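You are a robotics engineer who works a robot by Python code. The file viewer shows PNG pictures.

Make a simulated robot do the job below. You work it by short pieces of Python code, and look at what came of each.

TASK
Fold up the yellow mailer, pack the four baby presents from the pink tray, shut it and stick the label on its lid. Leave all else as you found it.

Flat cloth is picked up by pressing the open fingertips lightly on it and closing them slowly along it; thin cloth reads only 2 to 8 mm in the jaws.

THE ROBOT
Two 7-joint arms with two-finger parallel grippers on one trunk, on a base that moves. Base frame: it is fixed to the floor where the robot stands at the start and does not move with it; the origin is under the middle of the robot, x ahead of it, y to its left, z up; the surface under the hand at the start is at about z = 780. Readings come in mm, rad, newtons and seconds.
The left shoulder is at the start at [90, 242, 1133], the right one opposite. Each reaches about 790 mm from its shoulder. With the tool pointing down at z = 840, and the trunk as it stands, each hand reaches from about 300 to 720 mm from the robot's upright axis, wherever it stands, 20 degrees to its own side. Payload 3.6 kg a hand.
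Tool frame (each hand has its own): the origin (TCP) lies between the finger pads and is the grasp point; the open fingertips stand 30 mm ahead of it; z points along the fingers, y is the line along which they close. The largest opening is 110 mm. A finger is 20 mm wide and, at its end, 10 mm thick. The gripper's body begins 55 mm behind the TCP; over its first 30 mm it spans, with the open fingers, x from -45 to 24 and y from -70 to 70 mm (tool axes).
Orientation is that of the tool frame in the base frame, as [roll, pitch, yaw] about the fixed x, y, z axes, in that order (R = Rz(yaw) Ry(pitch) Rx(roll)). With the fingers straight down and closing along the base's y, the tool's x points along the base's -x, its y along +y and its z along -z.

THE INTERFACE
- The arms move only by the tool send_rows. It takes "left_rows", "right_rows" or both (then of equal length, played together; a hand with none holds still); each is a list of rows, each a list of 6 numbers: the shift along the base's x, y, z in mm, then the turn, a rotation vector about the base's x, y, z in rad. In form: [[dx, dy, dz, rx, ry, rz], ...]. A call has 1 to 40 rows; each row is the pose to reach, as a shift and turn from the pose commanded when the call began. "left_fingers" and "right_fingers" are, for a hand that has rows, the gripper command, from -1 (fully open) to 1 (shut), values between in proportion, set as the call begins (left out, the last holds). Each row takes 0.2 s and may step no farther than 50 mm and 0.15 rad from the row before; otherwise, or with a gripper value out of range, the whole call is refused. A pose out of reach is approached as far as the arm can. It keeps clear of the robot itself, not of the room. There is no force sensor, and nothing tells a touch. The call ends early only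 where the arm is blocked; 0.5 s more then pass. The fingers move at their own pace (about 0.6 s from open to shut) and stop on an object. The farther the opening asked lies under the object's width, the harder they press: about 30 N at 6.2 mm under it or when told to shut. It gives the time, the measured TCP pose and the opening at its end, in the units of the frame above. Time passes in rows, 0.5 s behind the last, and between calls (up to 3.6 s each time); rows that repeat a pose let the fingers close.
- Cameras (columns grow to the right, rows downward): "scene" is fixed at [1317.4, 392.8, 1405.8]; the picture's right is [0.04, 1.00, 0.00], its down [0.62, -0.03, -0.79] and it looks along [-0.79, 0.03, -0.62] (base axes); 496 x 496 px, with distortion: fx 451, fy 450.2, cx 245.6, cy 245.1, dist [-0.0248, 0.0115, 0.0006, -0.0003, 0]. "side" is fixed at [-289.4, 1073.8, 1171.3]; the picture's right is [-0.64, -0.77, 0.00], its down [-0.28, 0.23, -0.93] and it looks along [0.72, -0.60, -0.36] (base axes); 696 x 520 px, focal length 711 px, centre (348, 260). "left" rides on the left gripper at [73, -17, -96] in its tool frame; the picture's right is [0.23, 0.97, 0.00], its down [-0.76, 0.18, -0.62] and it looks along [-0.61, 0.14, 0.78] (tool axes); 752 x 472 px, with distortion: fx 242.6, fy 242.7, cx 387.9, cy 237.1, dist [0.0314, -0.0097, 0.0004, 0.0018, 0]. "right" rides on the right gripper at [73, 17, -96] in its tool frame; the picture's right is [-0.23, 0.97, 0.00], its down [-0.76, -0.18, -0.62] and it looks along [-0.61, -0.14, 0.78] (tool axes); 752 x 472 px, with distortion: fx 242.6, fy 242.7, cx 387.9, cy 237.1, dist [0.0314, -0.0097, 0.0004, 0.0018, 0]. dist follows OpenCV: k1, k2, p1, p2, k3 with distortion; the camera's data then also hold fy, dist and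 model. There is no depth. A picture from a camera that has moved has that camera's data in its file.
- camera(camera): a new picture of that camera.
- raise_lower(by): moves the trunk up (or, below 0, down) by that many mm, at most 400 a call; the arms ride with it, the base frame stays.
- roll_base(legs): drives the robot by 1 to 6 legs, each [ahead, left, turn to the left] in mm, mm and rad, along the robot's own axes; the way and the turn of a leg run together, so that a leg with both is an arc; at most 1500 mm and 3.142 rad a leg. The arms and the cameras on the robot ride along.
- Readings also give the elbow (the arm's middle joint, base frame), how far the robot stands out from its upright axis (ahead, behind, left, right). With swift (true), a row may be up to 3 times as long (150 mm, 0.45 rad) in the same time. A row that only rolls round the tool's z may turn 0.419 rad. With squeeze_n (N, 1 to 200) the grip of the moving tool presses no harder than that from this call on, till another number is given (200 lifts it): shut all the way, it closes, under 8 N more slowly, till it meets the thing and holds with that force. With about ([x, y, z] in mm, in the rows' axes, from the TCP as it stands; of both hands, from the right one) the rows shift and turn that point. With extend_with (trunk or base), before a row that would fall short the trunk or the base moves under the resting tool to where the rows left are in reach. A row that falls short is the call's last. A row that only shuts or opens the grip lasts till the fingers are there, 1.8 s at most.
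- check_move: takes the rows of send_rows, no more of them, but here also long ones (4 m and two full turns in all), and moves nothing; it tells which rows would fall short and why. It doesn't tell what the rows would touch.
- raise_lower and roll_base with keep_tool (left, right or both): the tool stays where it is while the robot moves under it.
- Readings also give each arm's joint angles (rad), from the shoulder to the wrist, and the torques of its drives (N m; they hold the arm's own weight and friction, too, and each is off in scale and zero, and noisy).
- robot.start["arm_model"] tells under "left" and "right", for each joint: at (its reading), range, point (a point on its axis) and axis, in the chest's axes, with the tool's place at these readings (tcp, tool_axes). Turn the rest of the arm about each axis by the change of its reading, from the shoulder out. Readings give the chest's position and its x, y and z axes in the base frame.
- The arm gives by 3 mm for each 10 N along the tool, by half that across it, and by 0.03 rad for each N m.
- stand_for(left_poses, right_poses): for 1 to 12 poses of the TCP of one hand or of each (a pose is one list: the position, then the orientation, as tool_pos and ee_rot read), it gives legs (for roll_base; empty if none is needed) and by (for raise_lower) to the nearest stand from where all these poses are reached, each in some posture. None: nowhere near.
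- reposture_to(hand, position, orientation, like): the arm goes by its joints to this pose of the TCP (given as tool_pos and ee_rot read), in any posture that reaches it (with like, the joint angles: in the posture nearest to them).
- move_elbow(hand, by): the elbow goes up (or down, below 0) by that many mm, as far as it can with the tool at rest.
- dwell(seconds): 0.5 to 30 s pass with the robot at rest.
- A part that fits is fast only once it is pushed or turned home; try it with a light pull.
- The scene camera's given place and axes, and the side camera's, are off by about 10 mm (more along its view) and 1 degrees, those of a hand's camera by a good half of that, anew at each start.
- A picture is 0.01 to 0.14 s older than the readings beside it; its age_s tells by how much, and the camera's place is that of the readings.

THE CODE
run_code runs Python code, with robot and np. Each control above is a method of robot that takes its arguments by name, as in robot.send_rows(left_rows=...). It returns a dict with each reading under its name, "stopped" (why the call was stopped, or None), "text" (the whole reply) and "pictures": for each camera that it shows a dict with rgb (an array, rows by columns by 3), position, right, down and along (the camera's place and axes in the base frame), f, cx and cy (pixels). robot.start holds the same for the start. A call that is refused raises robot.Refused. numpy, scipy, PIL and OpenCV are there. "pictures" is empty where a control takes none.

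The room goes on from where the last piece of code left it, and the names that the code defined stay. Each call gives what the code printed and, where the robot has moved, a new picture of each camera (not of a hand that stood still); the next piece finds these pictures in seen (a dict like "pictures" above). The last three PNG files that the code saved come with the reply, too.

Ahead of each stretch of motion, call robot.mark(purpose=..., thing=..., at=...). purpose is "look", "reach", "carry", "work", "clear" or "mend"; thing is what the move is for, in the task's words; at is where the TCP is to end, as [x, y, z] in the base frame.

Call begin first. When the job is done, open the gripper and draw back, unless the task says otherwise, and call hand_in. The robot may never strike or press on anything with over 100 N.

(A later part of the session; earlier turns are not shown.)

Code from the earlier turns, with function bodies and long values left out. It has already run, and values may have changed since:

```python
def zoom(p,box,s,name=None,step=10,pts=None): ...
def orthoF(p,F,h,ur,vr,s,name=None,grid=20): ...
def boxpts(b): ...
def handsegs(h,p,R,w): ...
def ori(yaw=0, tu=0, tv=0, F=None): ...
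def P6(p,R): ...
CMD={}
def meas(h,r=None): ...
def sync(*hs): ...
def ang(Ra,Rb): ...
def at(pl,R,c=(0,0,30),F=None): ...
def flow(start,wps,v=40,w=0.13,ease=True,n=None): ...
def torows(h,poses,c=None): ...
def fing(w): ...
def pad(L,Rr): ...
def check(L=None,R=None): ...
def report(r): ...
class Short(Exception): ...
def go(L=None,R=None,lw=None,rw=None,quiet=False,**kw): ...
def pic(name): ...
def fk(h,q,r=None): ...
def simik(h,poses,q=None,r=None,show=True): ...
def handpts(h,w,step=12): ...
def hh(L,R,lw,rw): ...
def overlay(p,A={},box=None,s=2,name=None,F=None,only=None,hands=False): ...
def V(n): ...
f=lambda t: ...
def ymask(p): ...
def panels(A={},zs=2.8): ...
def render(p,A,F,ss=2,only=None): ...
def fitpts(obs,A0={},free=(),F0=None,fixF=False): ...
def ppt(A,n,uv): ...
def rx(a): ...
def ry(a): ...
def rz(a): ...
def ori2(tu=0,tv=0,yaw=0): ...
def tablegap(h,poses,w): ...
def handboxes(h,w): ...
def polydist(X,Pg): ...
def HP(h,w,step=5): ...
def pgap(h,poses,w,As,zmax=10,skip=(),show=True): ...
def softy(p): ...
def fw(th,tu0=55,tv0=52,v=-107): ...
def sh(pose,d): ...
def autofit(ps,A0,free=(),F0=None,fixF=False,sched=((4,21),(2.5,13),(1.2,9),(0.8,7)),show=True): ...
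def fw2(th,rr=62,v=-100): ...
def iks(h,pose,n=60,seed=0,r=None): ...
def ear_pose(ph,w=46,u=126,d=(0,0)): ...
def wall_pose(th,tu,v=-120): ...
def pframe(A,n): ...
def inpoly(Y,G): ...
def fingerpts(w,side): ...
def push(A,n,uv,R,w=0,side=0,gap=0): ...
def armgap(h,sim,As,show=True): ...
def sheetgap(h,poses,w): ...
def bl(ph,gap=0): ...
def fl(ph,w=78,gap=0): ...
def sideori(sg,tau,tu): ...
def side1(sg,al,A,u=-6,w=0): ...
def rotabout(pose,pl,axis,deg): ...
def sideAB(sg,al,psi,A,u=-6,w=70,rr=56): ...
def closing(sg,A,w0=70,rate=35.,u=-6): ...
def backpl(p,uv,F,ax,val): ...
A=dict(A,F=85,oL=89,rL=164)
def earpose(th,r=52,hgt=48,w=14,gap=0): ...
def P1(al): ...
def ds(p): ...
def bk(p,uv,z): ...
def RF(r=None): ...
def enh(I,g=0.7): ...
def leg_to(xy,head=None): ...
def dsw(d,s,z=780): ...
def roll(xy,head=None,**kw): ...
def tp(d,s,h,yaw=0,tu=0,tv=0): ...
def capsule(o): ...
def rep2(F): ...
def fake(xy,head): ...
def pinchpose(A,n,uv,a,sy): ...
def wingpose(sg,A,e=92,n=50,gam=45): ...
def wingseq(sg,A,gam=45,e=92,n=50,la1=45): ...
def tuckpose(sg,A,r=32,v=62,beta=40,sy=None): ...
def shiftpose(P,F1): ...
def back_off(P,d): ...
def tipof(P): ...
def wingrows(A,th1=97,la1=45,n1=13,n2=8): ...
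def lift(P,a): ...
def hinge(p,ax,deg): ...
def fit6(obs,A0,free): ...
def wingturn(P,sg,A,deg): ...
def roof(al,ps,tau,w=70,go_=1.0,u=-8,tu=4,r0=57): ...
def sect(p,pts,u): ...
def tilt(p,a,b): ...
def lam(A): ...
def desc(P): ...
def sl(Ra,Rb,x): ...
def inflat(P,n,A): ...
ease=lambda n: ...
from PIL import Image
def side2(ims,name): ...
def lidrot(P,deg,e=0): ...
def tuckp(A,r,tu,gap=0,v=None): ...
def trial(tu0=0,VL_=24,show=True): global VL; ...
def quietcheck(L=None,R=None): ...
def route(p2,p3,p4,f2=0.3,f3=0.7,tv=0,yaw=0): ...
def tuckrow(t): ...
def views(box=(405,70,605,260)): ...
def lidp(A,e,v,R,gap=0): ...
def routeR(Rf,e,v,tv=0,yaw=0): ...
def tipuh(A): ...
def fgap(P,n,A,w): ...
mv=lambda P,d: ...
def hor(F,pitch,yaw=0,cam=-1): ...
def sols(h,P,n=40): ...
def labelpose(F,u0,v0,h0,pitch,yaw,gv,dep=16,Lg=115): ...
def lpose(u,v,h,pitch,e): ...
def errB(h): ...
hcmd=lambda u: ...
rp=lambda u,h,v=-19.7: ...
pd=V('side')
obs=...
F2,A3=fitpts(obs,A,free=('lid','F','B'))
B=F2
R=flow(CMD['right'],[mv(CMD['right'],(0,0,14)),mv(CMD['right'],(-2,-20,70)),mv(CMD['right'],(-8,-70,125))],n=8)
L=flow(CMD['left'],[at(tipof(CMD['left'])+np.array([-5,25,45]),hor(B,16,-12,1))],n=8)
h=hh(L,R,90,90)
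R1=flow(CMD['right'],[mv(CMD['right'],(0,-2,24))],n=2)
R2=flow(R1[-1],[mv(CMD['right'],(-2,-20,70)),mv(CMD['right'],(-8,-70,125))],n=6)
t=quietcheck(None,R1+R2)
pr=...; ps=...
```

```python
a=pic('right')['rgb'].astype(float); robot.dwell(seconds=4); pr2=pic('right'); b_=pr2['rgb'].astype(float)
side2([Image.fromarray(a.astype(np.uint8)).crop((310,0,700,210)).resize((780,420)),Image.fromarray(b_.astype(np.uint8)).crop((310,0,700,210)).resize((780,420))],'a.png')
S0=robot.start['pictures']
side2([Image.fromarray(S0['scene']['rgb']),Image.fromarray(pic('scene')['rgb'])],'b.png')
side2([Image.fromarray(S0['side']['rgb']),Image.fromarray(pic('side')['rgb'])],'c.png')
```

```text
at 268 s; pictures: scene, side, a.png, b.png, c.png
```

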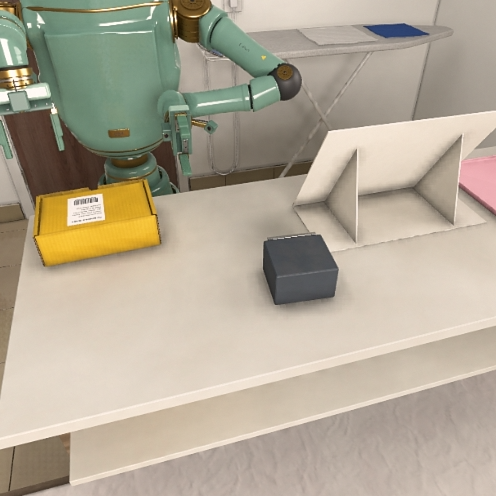

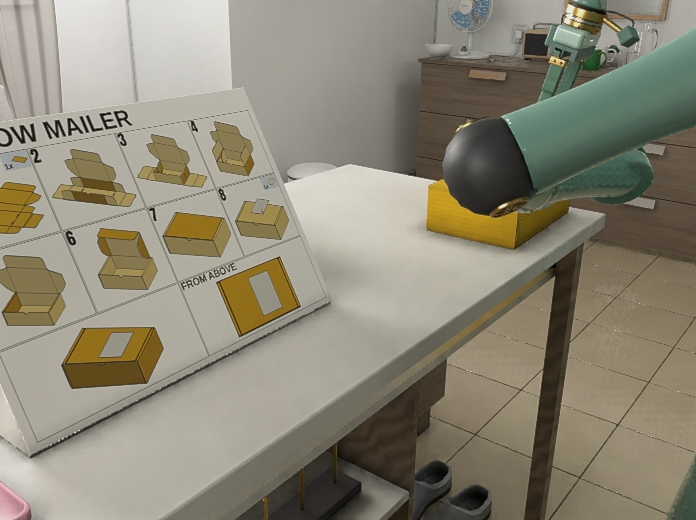

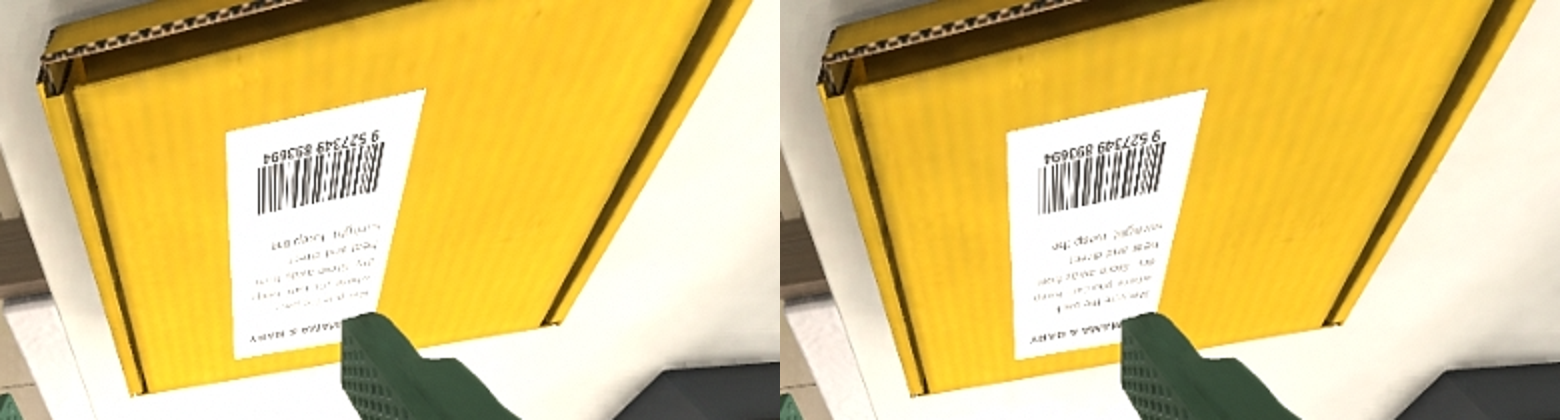

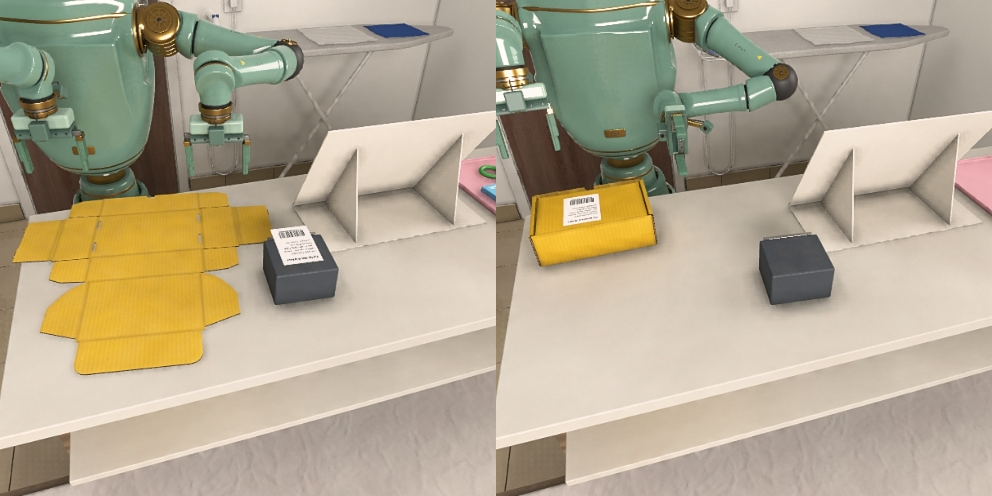

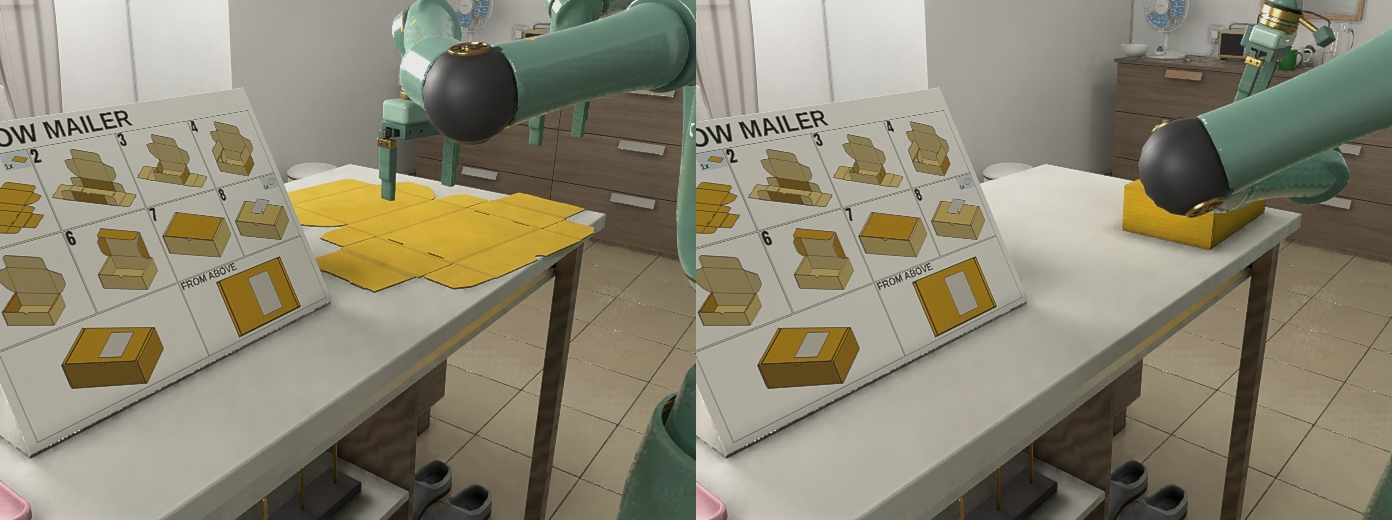

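Request:
hand_in()

```text
Handed in.
```

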